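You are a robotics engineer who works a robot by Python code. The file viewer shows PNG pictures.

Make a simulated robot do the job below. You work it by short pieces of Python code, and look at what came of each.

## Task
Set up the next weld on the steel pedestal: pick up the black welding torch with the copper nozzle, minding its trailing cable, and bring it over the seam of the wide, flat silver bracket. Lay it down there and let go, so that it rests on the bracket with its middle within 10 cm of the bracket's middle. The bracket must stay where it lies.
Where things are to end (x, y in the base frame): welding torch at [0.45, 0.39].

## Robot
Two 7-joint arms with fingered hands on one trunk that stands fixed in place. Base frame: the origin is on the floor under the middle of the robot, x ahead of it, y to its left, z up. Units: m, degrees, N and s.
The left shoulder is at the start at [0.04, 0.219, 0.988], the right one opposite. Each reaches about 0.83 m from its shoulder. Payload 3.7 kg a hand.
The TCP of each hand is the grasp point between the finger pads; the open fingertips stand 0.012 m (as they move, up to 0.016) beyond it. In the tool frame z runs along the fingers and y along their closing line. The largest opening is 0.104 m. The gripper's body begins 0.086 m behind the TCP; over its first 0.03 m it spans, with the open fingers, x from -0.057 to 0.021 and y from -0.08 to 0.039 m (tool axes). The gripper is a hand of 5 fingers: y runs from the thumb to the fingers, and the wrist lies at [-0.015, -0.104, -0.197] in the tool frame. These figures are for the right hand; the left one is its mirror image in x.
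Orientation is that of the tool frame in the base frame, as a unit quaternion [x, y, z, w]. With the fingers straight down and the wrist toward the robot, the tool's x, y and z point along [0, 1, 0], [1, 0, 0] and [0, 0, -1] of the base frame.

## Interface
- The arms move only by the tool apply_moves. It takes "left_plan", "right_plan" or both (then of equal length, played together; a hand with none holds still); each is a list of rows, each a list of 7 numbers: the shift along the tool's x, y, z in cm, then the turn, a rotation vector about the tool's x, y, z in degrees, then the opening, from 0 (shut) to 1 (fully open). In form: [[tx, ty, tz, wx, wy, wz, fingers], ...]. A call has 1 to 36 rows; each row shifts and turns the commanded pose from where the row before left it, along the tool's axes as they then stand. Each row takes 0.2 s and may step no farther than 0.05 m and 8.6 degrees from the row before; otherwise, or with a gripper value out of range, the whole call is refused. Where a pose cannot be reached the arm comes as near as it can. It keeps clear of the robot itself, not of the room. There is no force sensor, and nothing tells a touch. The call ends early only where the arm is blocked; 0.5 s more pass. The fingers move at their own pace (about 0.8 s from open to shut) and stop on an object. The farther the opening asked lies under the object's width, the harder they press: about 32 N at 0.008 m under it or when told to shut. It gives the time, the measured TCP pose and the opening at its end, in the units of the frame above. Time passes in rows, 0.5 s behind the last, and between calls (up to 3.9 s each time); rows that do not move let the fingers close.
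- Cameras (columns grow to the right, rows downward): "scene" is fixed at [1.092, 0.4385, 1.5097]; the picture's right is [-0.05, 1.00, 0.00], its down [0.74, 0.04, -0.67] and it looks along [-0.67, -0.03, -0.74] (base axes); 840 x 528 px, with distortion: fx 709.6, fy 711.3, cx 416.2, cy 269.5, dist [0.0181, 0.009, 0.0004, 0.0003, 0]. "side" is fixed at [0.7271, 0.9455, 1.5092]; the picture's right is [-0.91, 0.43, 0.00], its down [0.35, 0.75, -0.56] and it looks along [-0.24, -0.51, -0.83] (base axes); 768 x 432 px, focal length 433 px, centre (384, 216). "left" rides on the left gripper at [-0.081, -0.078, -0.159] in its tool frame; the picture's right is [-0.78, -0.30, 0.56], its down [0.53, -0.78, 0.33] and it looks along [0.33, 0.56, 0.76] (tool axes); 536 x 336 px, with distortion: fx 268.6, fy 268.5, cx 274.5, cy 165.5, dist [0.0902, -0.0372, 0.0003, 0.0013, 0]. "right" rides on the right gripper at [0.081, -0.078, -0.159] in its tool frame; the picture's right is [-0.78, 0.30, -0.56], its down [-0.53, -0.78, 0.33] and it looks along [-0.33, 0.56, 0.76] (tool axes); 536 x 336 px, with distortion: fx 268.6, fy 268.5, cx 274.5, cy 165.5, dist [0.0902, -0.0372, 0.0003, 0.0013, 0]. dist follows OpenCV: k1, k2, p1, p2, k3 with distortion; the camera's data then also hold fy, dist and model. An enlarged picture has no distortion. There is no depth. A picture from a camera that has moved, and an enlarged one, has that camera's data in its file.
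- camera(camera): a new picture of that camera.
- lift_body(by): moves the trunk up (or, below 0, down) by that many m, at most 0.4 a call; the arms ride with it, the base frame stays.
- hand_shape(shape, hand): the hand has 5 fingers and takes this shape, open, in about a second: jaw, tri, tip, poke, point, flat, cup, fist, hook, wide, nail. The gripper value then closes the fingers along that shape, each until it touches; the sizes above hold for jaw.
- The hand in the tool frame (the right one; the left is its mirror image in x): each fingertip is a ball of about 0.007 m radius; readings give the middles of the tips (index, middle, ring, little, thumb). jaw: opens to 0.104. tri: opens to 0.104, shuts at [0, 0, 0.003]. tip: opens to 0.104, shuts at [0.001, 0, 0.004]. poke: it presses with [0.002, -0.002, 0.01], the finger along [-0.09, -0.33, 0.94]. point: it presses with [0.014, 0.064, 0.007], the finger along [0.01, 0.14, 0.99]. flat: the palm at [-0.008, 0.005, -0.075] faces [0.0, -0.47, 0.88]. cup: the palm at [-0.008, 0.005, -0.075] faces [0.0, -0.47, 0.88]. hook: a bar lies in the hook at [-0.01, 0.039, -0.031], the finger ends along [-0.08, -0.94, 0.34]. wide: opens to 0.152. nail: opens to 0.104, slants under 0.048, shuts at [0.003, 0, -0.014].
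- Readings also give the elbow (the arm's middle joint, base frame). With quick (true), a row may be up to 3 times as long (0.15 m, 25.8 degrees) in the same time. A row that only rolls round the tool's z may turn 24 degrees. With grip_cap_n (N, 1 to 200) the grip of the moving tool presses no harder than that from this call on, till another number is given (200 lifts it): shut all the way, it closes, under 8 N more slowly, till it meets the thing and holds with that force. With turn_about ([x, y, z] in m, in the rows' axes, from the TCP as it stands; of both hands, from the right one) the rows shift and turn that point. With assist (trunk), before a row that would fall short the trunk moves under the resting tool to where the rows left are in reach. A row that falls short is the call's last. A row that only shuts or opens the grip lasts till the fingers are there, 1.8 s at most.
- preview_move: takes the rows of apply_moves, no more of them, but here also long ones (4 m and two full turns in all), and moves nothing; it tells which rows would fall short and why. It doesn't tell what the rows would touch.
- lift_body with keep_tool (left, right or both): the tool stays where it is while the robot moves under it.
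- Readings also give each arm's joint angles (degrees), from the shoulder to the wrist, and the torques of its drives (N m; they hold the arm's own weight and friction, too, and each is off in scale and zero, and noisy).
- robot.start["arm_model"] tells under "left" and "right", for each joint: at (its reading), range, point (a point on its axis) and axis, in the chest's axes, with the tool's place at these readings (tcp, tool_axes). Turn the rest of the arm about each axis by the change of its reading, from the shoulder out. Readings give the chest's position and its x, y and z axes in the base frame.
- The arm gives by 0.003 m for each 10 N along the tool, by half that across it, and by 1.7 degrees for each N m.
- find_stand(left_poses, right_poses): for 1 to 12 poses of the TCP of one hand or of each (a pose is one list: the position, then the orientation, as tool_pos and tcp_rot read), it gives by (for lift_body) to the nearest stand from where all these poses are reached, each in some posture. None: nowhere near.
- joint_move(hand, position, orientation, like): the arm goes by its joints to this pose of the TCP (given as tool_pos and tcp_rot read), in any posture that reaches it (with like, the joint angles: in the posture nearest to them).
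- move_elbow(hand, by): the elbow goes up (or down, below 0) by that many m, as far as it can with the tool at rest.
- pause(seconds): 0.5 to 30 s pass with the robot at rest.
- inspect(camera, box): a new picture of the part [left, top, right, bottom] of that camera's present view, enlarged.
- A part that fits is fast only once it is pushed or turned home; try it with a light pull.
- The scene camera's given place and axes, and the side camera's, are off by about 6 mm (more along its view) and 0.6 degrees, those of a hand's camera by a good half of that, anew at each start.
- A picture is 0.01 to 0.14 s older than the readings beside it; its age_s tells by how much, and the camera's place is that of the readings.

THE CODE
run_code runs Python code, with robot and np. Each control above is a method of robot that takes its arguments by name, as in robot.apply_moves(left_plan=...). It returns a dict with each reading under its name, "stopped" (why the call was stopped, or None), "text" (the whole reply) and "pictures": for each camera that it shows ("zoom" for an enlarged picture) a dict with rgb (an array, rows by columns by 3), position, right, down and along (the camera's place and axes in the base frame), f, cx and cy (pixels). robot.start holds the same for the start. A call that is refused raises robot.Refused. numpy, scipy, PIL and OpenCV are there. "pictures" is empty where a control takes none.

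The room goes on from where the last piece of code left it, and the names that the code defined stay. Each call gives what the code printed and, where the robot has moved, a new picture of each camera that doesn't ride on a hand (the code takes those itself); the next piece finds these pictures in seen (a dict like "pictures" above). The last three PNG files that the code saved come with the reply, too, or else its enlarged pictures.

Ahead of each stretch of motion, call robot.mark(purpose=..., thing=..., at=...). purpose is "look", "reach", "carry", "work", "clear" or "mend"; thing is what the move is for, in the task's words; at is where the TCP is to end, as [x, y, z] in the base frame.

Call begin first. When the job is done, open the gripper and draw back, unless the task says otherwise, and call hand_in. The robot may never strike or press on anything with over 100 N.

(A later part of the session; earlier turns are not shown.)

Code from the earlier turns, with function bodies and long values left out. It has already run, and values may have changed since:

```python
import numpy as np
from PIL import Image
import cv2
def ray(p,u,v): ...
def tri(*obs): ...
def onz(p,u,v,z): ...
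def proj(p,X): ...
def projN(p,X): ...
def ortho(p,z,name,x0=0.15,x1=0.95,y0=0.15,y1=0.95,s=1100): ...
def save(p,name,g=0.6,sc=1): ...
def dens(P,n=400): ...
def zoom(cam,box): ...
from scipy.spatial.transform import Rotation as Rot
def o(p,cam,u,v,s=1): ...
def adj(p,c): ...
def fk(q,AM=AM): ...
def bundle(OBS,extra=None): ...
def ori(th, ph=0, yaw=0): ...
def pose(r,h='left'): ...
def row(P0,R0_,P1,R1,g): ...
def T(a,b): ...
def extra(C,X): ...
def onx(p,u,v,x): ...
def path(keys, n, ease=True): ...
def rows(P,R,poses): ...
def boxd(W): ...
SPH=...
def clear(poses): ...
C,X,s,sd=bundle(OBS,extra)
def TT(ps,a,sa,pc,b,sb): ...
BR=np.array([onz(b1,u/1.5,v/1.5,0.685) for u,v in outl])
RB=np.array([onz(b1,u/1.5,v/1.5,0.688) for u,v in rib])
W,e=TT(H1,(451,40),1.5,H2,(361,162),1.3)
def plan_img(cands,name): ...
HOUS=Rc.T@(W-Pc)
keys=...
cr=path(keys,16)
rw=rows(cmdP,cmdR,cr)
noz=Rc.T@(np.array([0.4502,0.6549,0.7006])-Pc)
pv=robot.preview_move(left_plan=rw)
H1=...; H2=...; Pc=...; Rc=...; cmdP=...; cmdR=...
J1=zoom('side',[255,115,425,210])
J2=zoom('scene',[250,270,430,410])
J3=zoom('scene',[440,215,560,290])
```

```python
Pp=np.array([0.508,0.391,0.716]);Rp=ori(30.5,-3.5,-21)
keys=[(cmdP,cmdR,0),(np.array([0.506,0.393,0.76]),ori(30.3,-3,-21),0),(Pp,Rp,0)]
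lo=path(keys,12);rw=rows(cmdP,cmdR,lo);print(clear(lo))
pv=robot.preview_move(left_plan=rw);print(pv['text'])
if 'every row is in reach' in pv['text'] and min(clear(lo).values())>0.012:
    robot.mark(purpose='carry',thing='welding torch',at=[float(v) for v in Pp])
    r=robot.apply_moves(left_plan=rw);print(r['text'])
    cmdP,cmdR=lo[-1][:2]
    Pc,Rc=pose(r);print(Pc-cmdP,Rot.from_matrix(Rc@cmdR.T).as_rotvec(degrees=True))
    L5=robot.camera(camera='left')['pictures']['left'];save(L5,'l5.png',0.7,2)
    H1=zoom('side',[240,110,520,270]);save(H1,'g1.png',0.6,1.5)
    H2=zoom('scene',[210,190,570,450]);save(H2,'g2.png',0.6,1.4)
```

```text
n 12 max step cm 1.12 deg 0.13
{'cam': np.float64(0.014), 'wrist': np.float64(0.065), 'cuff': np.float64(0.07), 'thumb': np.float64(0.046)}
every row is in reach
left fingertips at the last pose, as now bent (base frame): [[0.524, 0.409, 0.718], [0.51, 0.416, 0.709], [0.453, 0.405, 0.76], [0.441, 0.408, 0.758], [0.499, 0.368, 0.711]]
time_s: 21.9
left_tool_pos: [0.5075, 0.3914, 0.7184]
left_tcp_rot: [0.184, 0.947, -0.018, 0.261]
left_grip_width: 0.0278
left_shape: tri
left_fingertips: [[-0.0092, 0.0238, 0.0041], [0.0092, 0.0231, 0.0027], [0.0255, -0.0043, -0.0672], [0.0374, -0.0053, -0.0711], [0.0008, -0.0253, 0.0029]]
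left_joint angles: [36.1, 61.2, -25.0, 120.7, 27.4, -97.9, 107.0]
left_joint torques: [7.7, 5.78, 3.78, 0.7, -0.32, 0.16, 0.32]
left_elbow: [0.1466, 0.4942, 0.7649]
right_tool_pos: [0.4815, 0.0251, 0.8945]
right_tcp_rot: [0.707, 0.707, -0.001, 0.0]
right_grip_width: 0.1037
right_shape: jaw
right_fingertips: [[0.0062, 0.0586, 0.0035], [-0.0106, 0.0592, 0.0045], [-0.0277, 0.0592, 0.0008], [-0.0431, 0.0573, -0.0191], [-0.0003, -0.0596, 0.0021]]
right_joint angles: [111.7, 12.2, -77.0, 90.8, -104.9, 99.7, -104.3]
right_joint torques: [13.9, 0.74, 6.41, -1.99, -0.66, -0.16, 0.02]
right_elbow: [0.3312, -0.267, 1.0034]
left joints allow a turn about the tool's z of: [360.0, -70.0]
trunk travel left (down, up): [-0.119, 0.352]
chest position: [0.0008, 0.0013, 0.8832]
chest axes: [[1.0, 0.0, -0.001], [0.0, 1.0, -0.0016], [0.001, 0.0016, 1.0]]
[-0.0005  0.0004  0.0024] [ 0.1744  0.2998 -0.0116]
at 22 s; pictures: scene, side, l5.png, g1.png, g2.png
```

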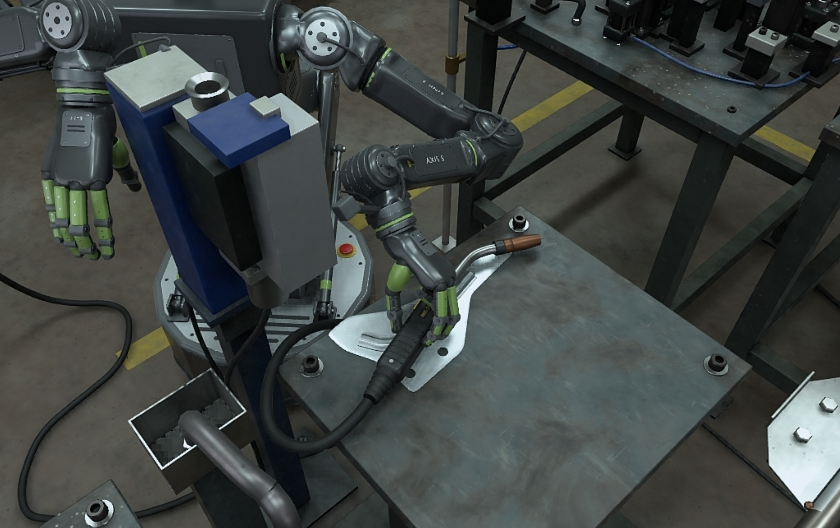

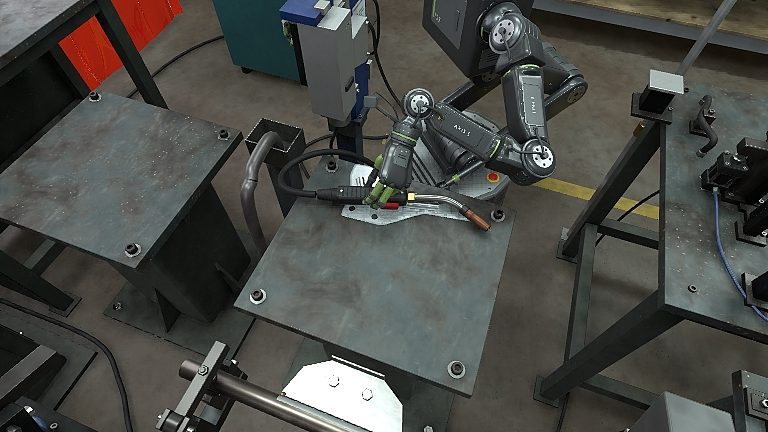

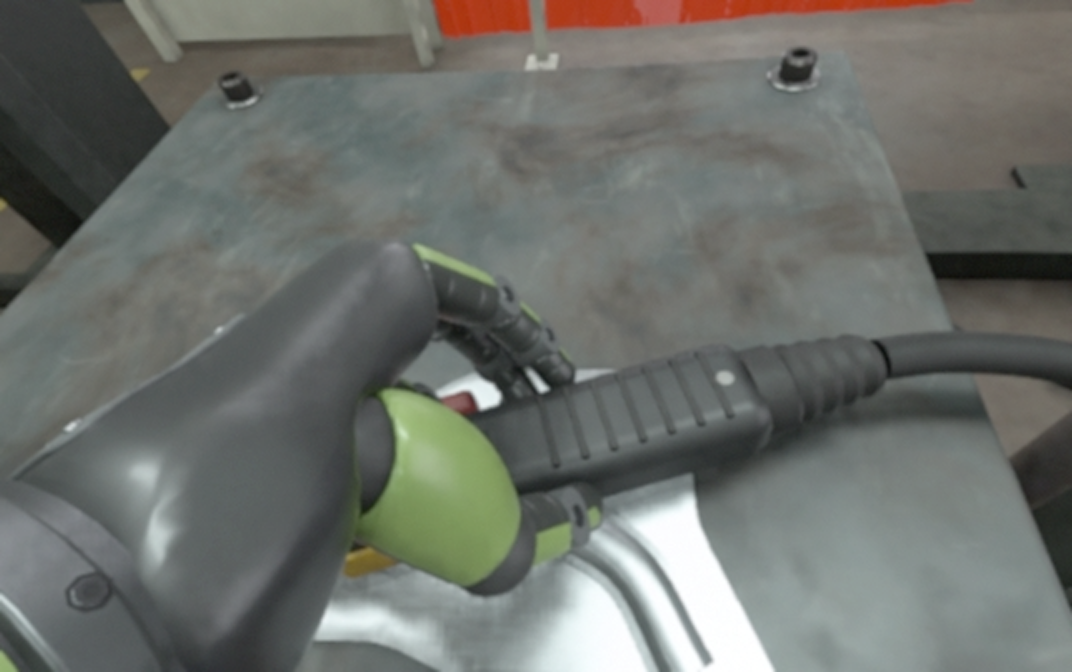

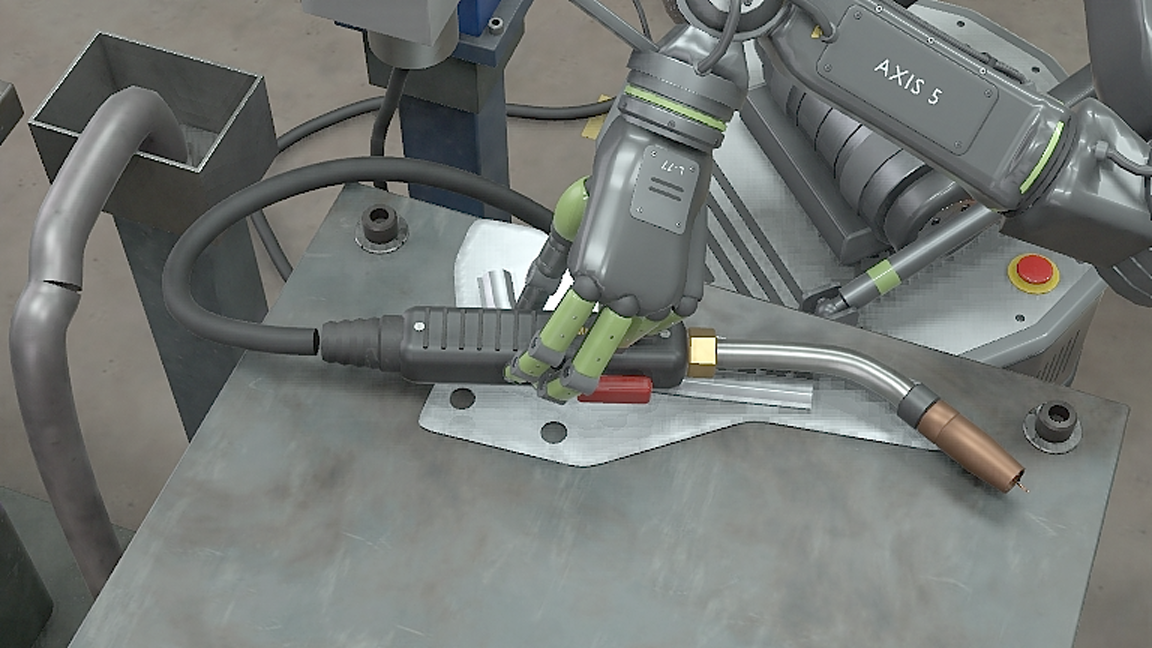

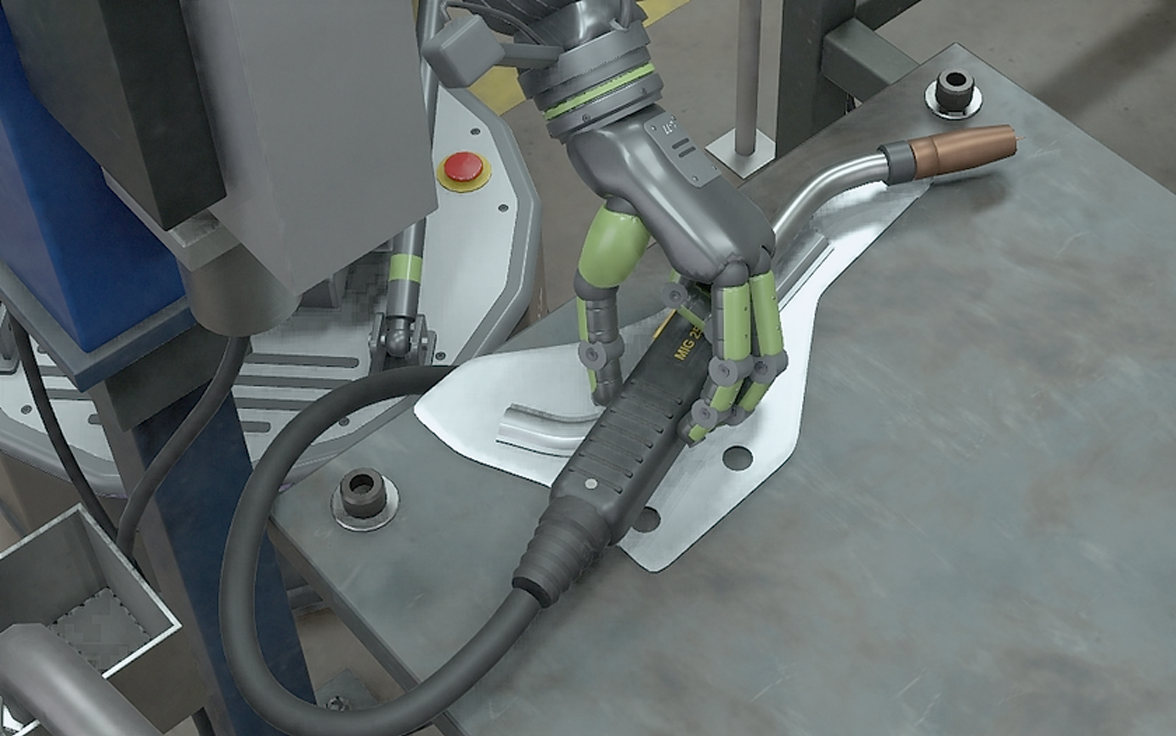

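```python
print('screw2',TT(H1,(419,326),1.5,H2,(591,484),1.4))
print('screw1 (z=.727)',onz(adj(H1,C['side']),667/1.5,333/1.5,0.727))
print('tip',TT(H1,(1028,491),1.5,H2,(1023,138),1.4))
print('collar',TT(H1,(918,405),1.5,H2,(897,162),1.4))
print('rear',TT(H1,(321,341),1.5,H2,(532,590),1.4))
print('hole2',TT(H1,(554,432),1.5,H2,(738,458),1.4),X['hole2'])
print('br corner',onz(adj(H2,C['scene']),414/1.4,408/1.4,0.685),BR[0])
J1=zoom('side',[325,170,425,230]);save(J1,'i1.png',0.6,1.5)
J2=zoom('scene',[350,280,490,400]);save(J2,'i2.png',0.6,1.4)
```

```text
screw2 (array([0.5638, 0.3648, 0.7324]), [0.0002, 0.0002])
screw1 (z=.727) [0.4377 0.4234 0.727 ]
tip (array([0.2957, 0.5847, 0.6983]), [0.0004, 0.0004])
collar (array([0.3241, 0.5133, 0.7048]), [0.0003, 0.0003])
rear (array([0.6149, 0.3421, 0.7204]), [0.0004, 0.0004])
hole2 (array([0.5121, 0.4323, 0.6852]), [0.0003, 0.0003]) [0.5122 0.4326 0.6852]
br corner [0.4904 0.2676 0.685 ] [0.4903 0.2679 0.685 ]
at 22 s; pictures: i1.png, i2.png
```

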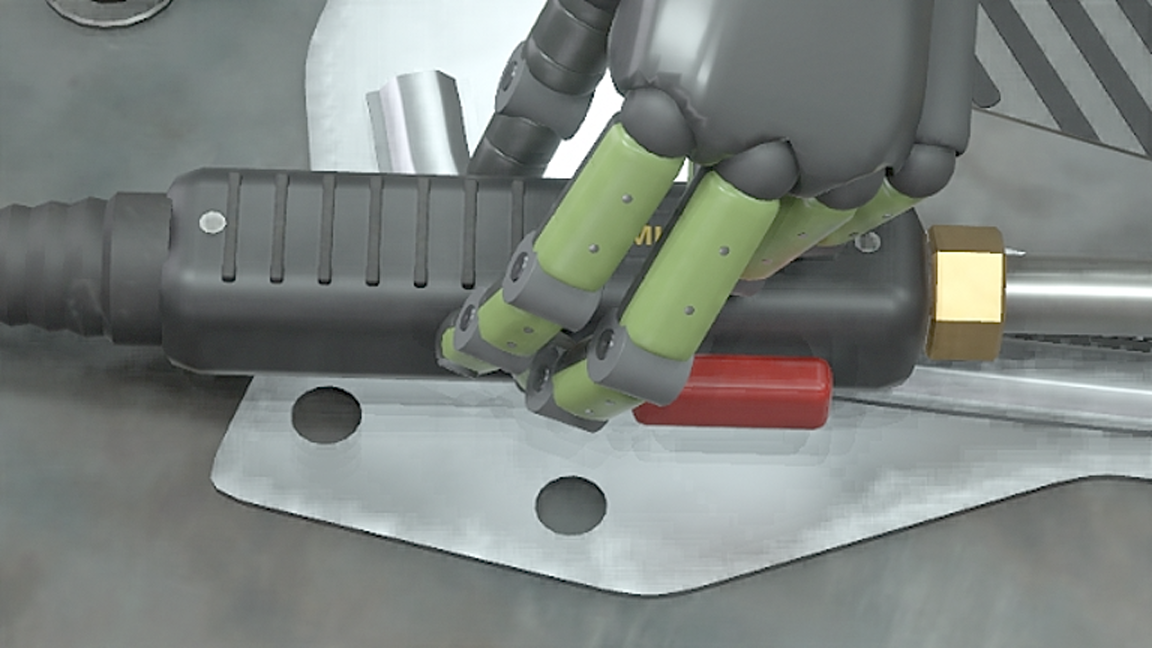

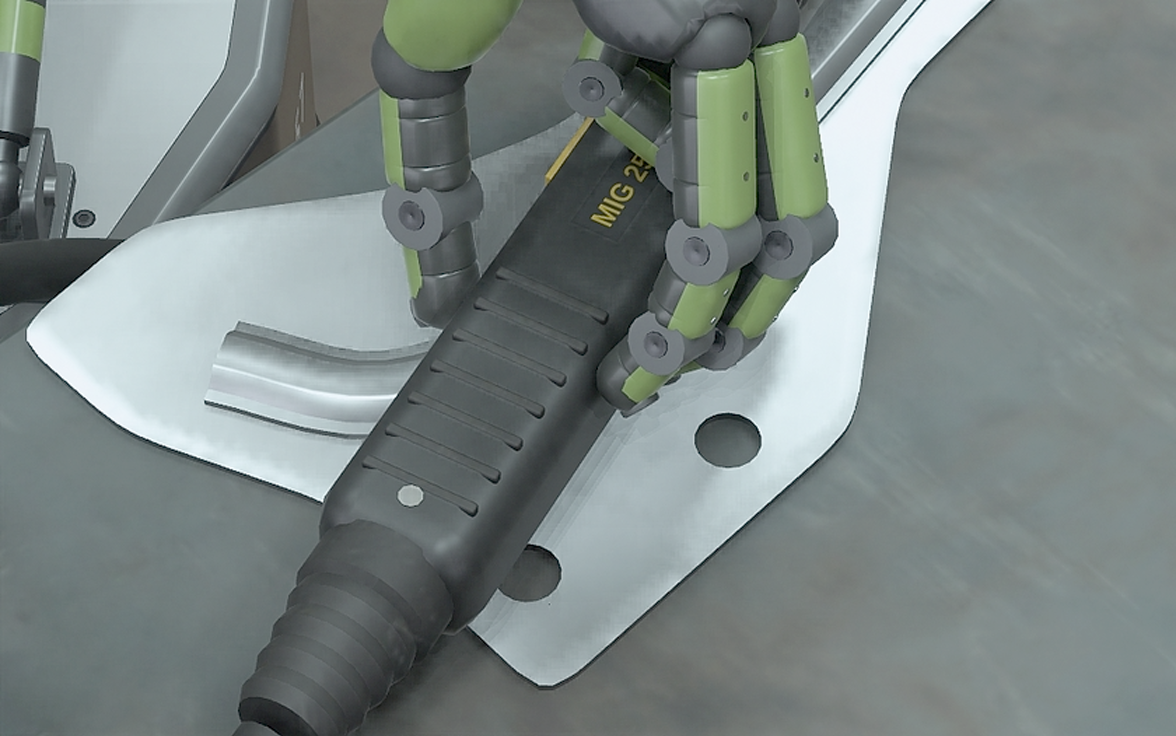

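```python
Pr=cmdP+[0,0,-0.002]
rl=[(Pr,cmdR,0.0),(Pr,cmdR,0.33),(Pr,cmdR,0.48),(Pr,cmdR,0.66)]
robot.mark(purpose='clear',thing='welding torch',at=[0.50,0.47,0.84])
r=robot.apply_moves(left_plan=rows(cmdP,cmdR,rl));print(r['text'])
cmdP=Pr;Pc,Rc=pose(r)
L5=robot.camera(camera='left')['pictures']['left'];save(L5,'l5.png',0.7,2)
H1=zoom('side',[240,110,520,270]);save(H1,'g1.png',0.6,1.5)
H2=zoom('scene',[210,190,570,450]);save(H2,'g2.png',0.6,1.4)
```

```text
n 4 max step cm 0.2 deg 0.0
time_s: 25.1
left_tool_pos: [0.5061, 0.391, 0.7145]
left_tcp_rot: [0.18, 0.948, -0.018, 0.262]
left_grip_width: 0.0681
left_shape: tri
left_fingertips: [[-0.0093, 0.0406, 0.0039], [0.0086, 0.0417, 0.0039], [0.0253, -0.0072, -0.0561], [0.0361, -0.0083, -0.0618], [0.0008, -0.0417, 0.0031]]
left_joint angles: [35.3, 61.1, -25.1, 120.8, 26.9, -97.7, 107.7]
left_joint torques: [9.47, 6.31, 4.65, 0.98, -0.86, 0.48, 0.16]
left_elbow: [0.1479, 0.4931, 0.7581]
right_tool_pos: [0.4814, 0.0252, 0.8946]
right_tcp_rot: [0.707, 0.707, -0.001, 0.0]
right_grip_width: 0.1037
right_shape: jaw
right_fingertips: [[0.0062, 0.0586, 0.0035], [-0.0106, 0.0592, 0.0045], [-0.0277, 0.0592, 0.0008], [-0.0431, 0.0573, -0.0191], [-0.0003, -0.0596, 0.0021]]
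right_joint angles: [111.7, 12.2, -77.0, 90.8, -104.9, 99.7, -104.4]
right_joint torques: [14.47, 1.08, 6.51, -1.31, -0.67, -0.16, 0.05]
right_elbow: [0.3312, -0.267, 1.0034]
left joints allow a turn about the tool's z of: [360.0, -70.0]
trunk travel left (down, up): [-0.119, 0.352]
chest position: [0.0008, 0.0011, 0.882]
chest axes: [[1.0, 0.0, -0.0009], [0.0, 1.0, -0.0017], [0.0009, 0.0017, 1.0]]
at 25 s; pictures: scene, side, l5.png, g1.png, g2.png
```

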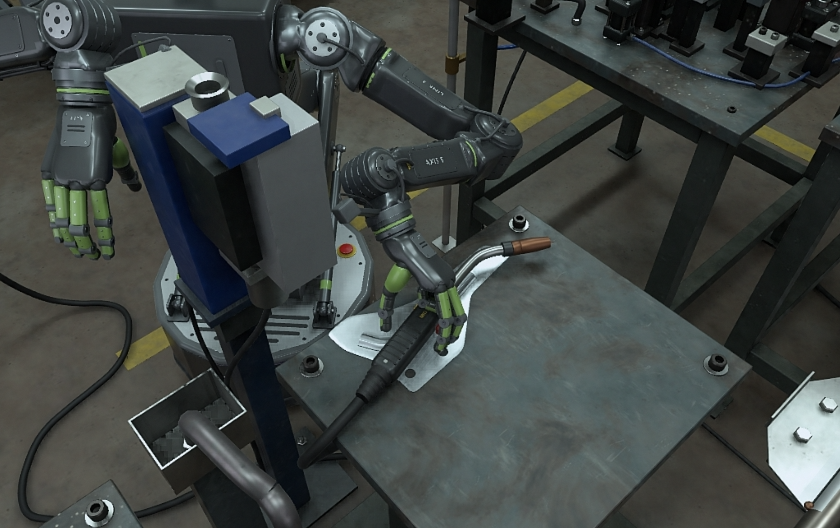

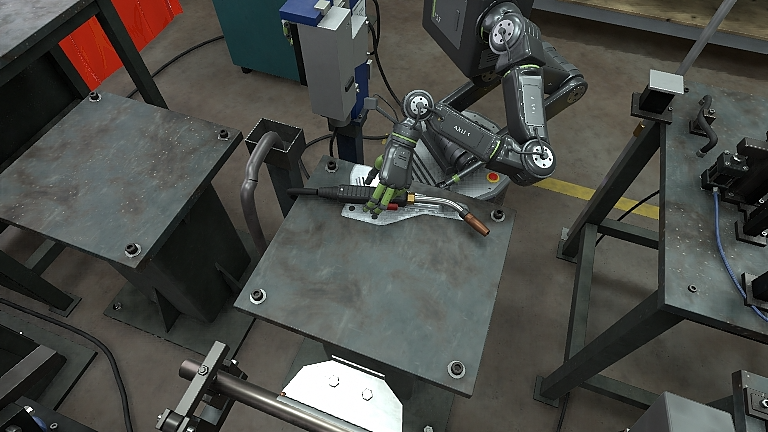

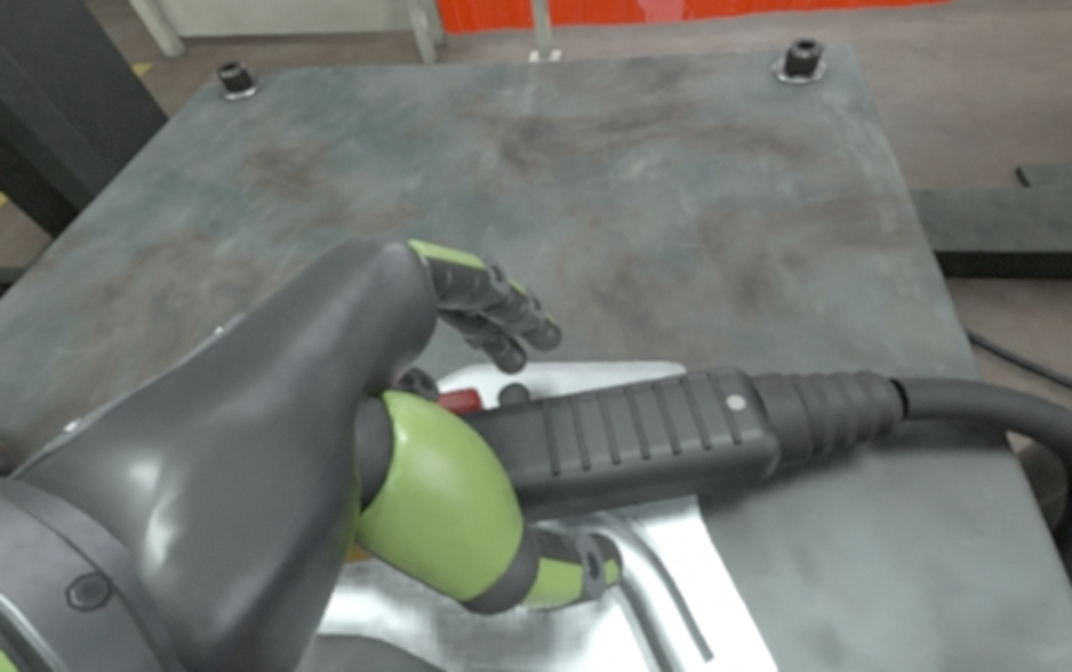

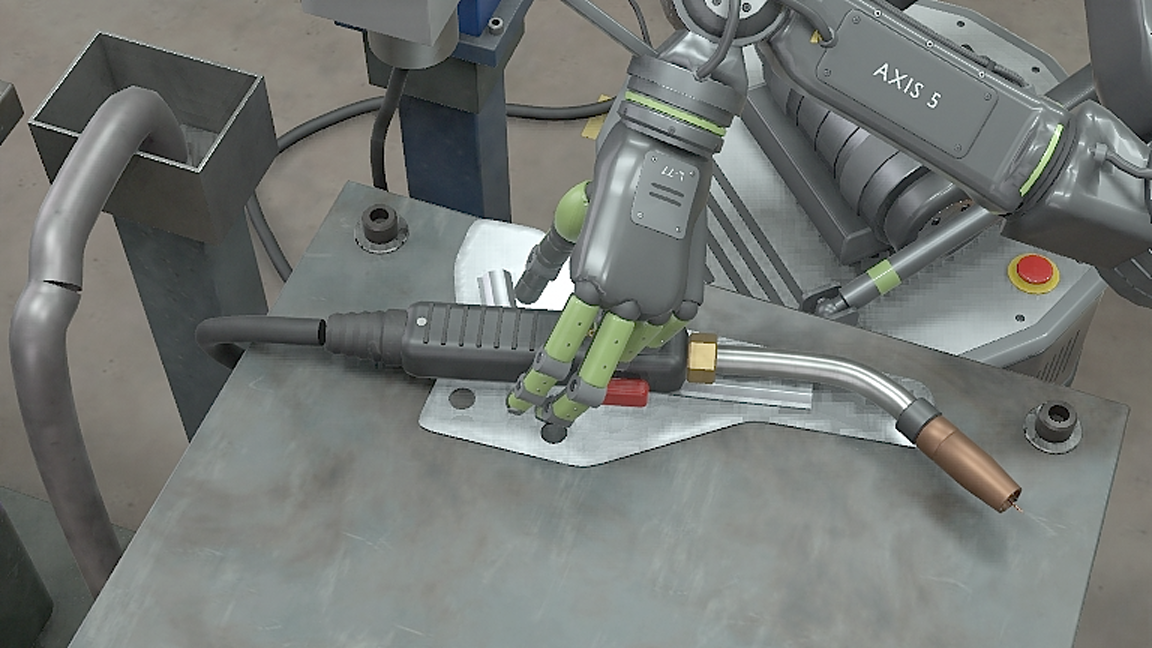

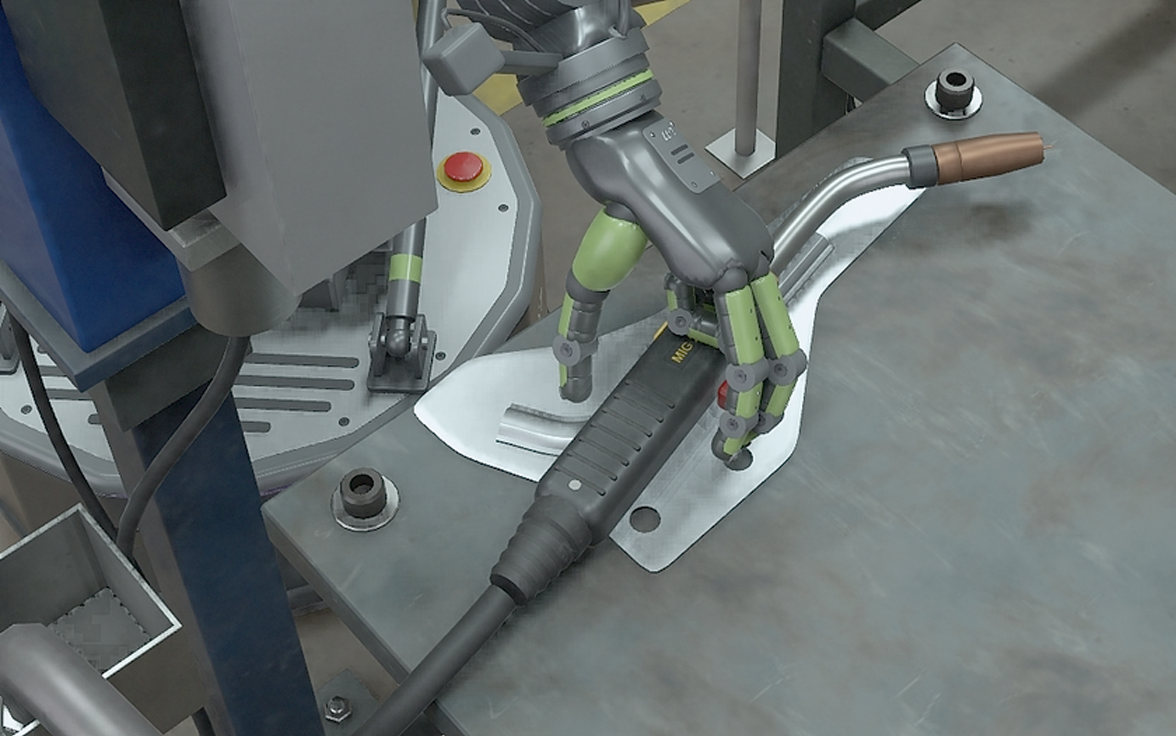

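```python
print('screw2',TT(H1,(422,321),1.5,H2,(574,485),1.4))
print('tip',TT(H1,(1021,511),1.5,H2,(1054,146),1.4))
print('collar',TT(H1,(918,420),1.5,H2,(919,167),1.4))
print('rear',TT(H1,(326,332),1.5,H2,(508,587),1.4))
Re=ori(33,-3.5,-12)
keys=[(cmdP,cmdR,0.66),(cmdP+[-0.004,0.003,0.045],cmdR,0.74),(np.array([0.505,0.43,0.805]),ori(32,-3.5,-17),0.9),(np.array([0.52,0.49,0.83]),Re,1.0)]
up=path(keys,11);rw=rows(cmdP,cmdR,up);print(clear(up))
pv=robot.preview_move(left_plan=rw);print(pv['text'])
```

```text
screw2 (array([0.5592, 0.3562, 0.7244]), [0.0002, 0.0002])
tip (array([0.3122, 0.599 , 0.7099]), [0.0005, 0.0005])
collar (array([0.3318, 0.5247, 0.7096]), [0.0004, 0.0004])
rear (array([0.6087, 0.3301, 0.7113]), [0.0006, 0.0006])
n 11 max step cm 2.27 deg 1.52
{'cam': np.float64(0.015), 'wrist': np.float64(0.065), 'cuff': np.float64(0.072), 'thumb': np.float64(0.053)}
every row is in reach
left fingertips at the last pose, as now bent (base frame): [[0.537, 0.528, 0.834], [0.522, 0.532, 0.824], [0.467, 0.492, 0.863], [0.454, 0.493, 0.861], [0.511, 0.449, 0.824]]
at 25 s; pictures: scene, side
```

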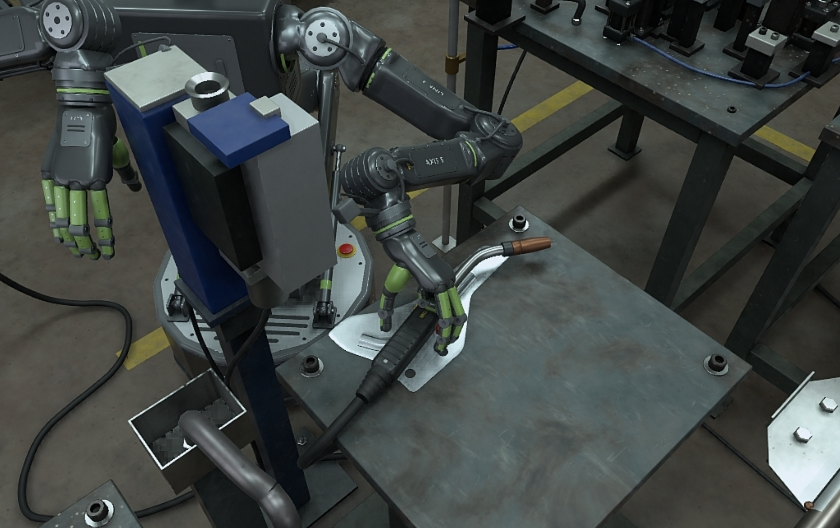

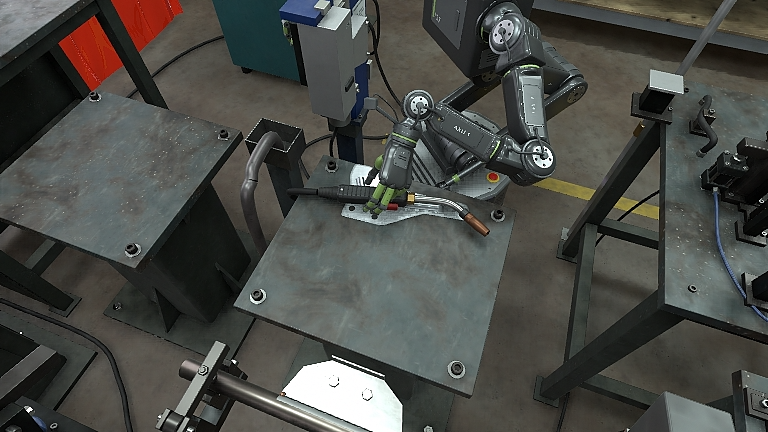

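```python
robot.mark(purpose='clear',thing='welding torch',at=[0.52,0.49,0.83])
r=robot.apply_moves(left_plan=rw);print(r['text'])
cmdP,cmdR=up[-1][:2];Pc,Rc=pose(r)
L5=robot.camera(camera='left')['pictures']['left'];save(L5,'l5.png',0.7,2)
H1=zoom('side',[240,110,520,270]);save(H1,'g1.png',0.6,1.5)
H2=zoom('scene',[210,190,570,450]);save(H2,'g2.png',0.6,1.4)
```

```text
time_s: 27.7
left_tool_pos: [0.5185, 0.4905, 0.8302]
left_tcp_rot: [0.109, 0.953, -0.001, 0.283]
left_grip_width: 0.1006
left_shape: tri
left_fingertips: [[-0.0075, 0.0567, 0.0032], [0.0083, 0.0587, 0.0036], [0.0253, -0.0072, -0.0561], [0.0361, -0.0083, -0.0618], [0.0002, -0.0595, 0.001]]
left_joint angles: [51.4, 64.3, -19.4, 106.8, 33.1, -102.2, 95.8]
left_joint torques: [9.75, 5.98, 4.28, 0.75, -0.86, 0.79, 0.17]
left_elbow: [0.1636, 0.5018, 0.8065]
right_tool_pos: [0.4814, 0.0253, 0.8946]
right_tcp_rot: [0.707, 0.707, -0.001, 0.0]
right_grip_width: 0.1037
right_shape: jaw
right_fingertips: [[0.0062, 0.0586, 0.0035], [-0.0106, 0.0592, 0.0045], [-0.0277, 0.0592, 0.0008], [-0.0431, 0.0573, -0.0191], [-0.0003, -0.0596, 0.0021]]
right_joint angles: [111.8, 12.2, -76.9, 90.8, -104.9, 99.7, -104.4]
right_joint torques: [14.13, 1.45, 6.38, -1.56, -0.65, -0.17, 0.07]
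right_elbow: [0.3312, -0.267, 1.0034]
left joints allow a turn about the tool's z of: [70.0, -90.0]
trunk travel left (down, up): [-0.119, 0.352]
chest position: [0.0009, 0.0014, 0.8818]
chest axes: [[1.0, 0.0, -0.0011], [0.0, 1.0, -0.002], [0.0011, 0.002, 1.0]]
at 28 s; pictures: scene, side, l5.png, g1.png, g2.png
```

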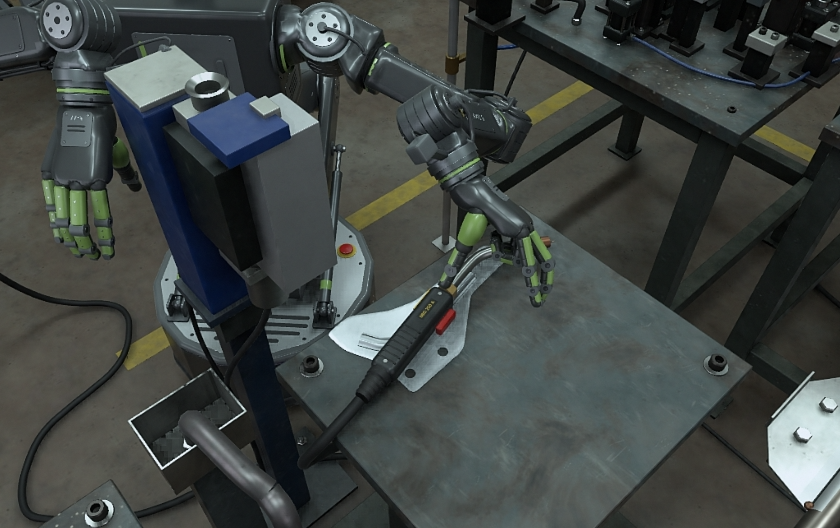

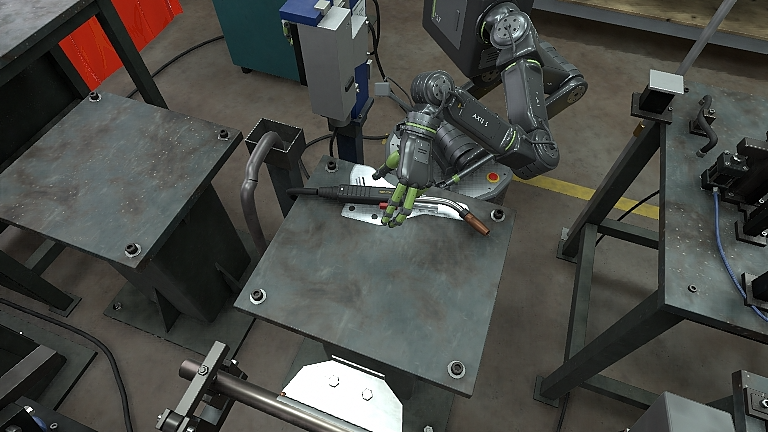

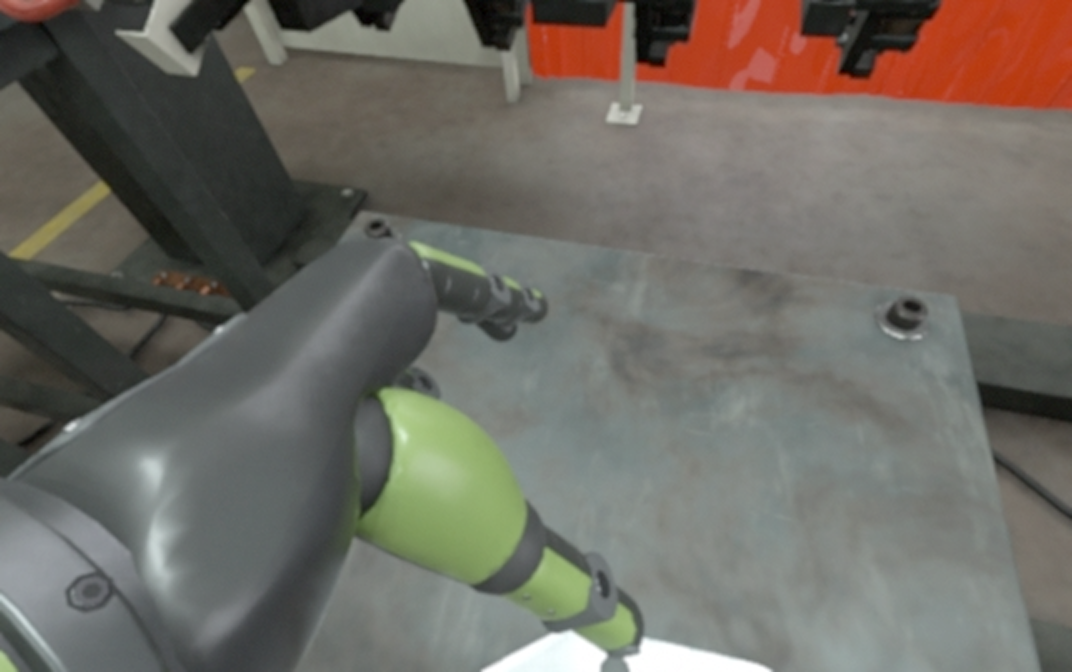

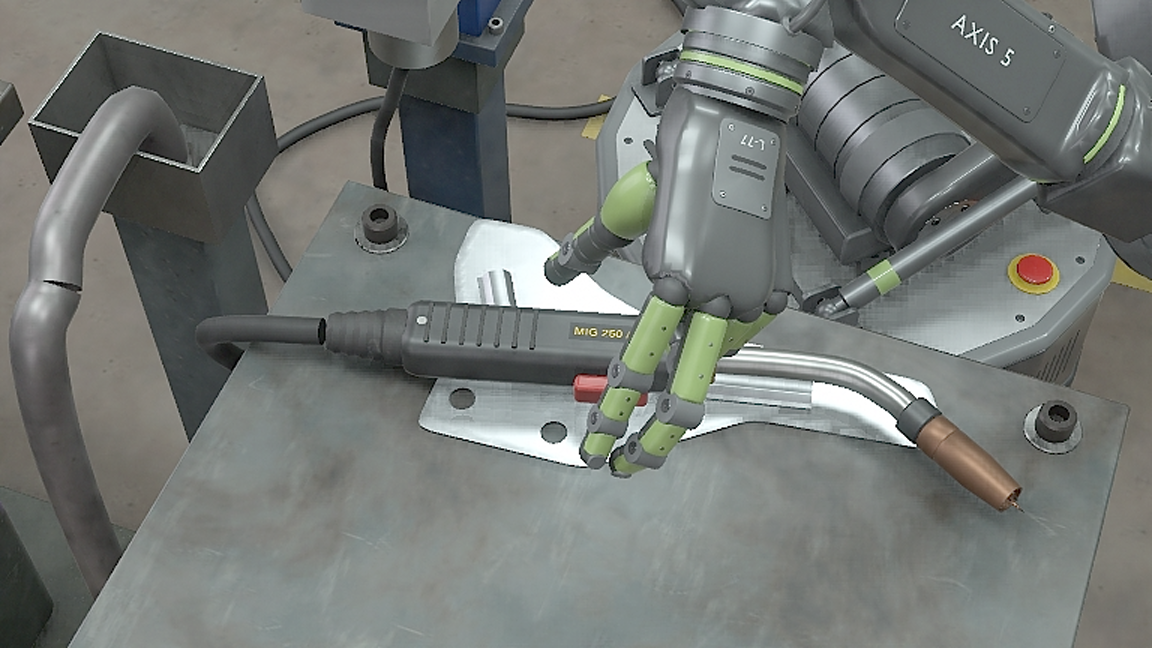

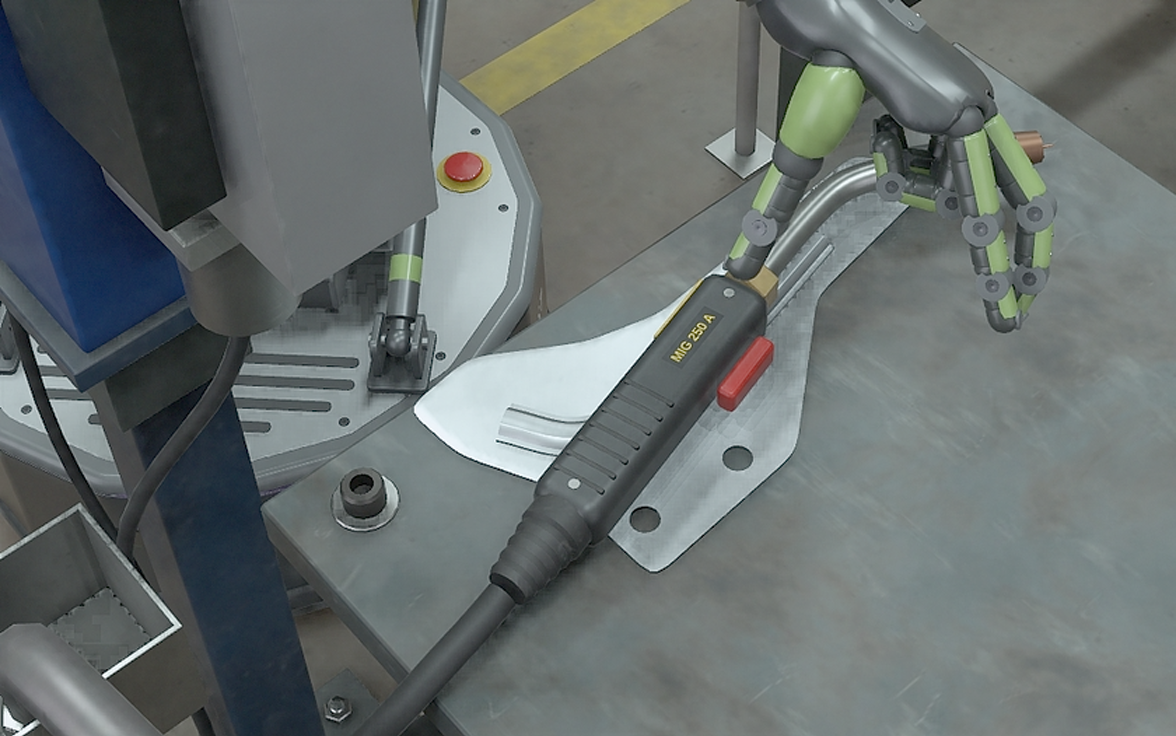

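```python
s2=TT(H1,(422,320),1.5,H2,(573,484),1.4)[0];tp=TT(H1,(1021,510),1.5,H2,(1054,145),1.4)[0];rr=TT(H1,(326,331),1.5,H2,(508,587),1.4)[0]
s1=onz(adj(H2,C['scene']),729/1.4,293/1.4,0.725)
a=(s1-s2)[:2];a/=np.linalg.norm(a);b=np.array([a[1],-a[0]]);G=s2[:2]+0.063*a
for n,m in [('end-to-end middle',(tp+rr)[:2]/2),('outline box middle',G+0.076*a+0.035*b),('handle middle',(s1+s2)[:2]/2)]:
    print(n,m,'to target',np.linalg.norm(m-[0.45,0.39]).round(3),'to bracket centroid',np.linalg.norm(m-[0.456,0.405]).round(3))
print('holes moved',TT(H1,(462,398),1.5,H2,(645,519),1.4)[0]-X['hole1'],TT(H1,(554,432),1.5,H2,(738,458),1.4)[0]-X['hole2'])
print(s2,tp,rr)
```

```text
end-to-end middle [0.4605 0.4645] to target 0.075 to bracket centroid 0.06
outline box middle [0.4561 0.4556] to target 0.066 to bracket centroid 0.051
handle middle [0.4993 0.3902] to target 0.049 to bracket centroid 0.046
holes moved [-0.      0.      0.0001] [-0.0001 -0.0003 -0.    ]
[0.559  0.3558 0.7247] [0.3123 0.5989 0.7108] [0.6087 0.33   0.7118]
at 28 s; pictures: none, as the robot has not moved
```

Request:
hand_in()

```text
Handed in.
```

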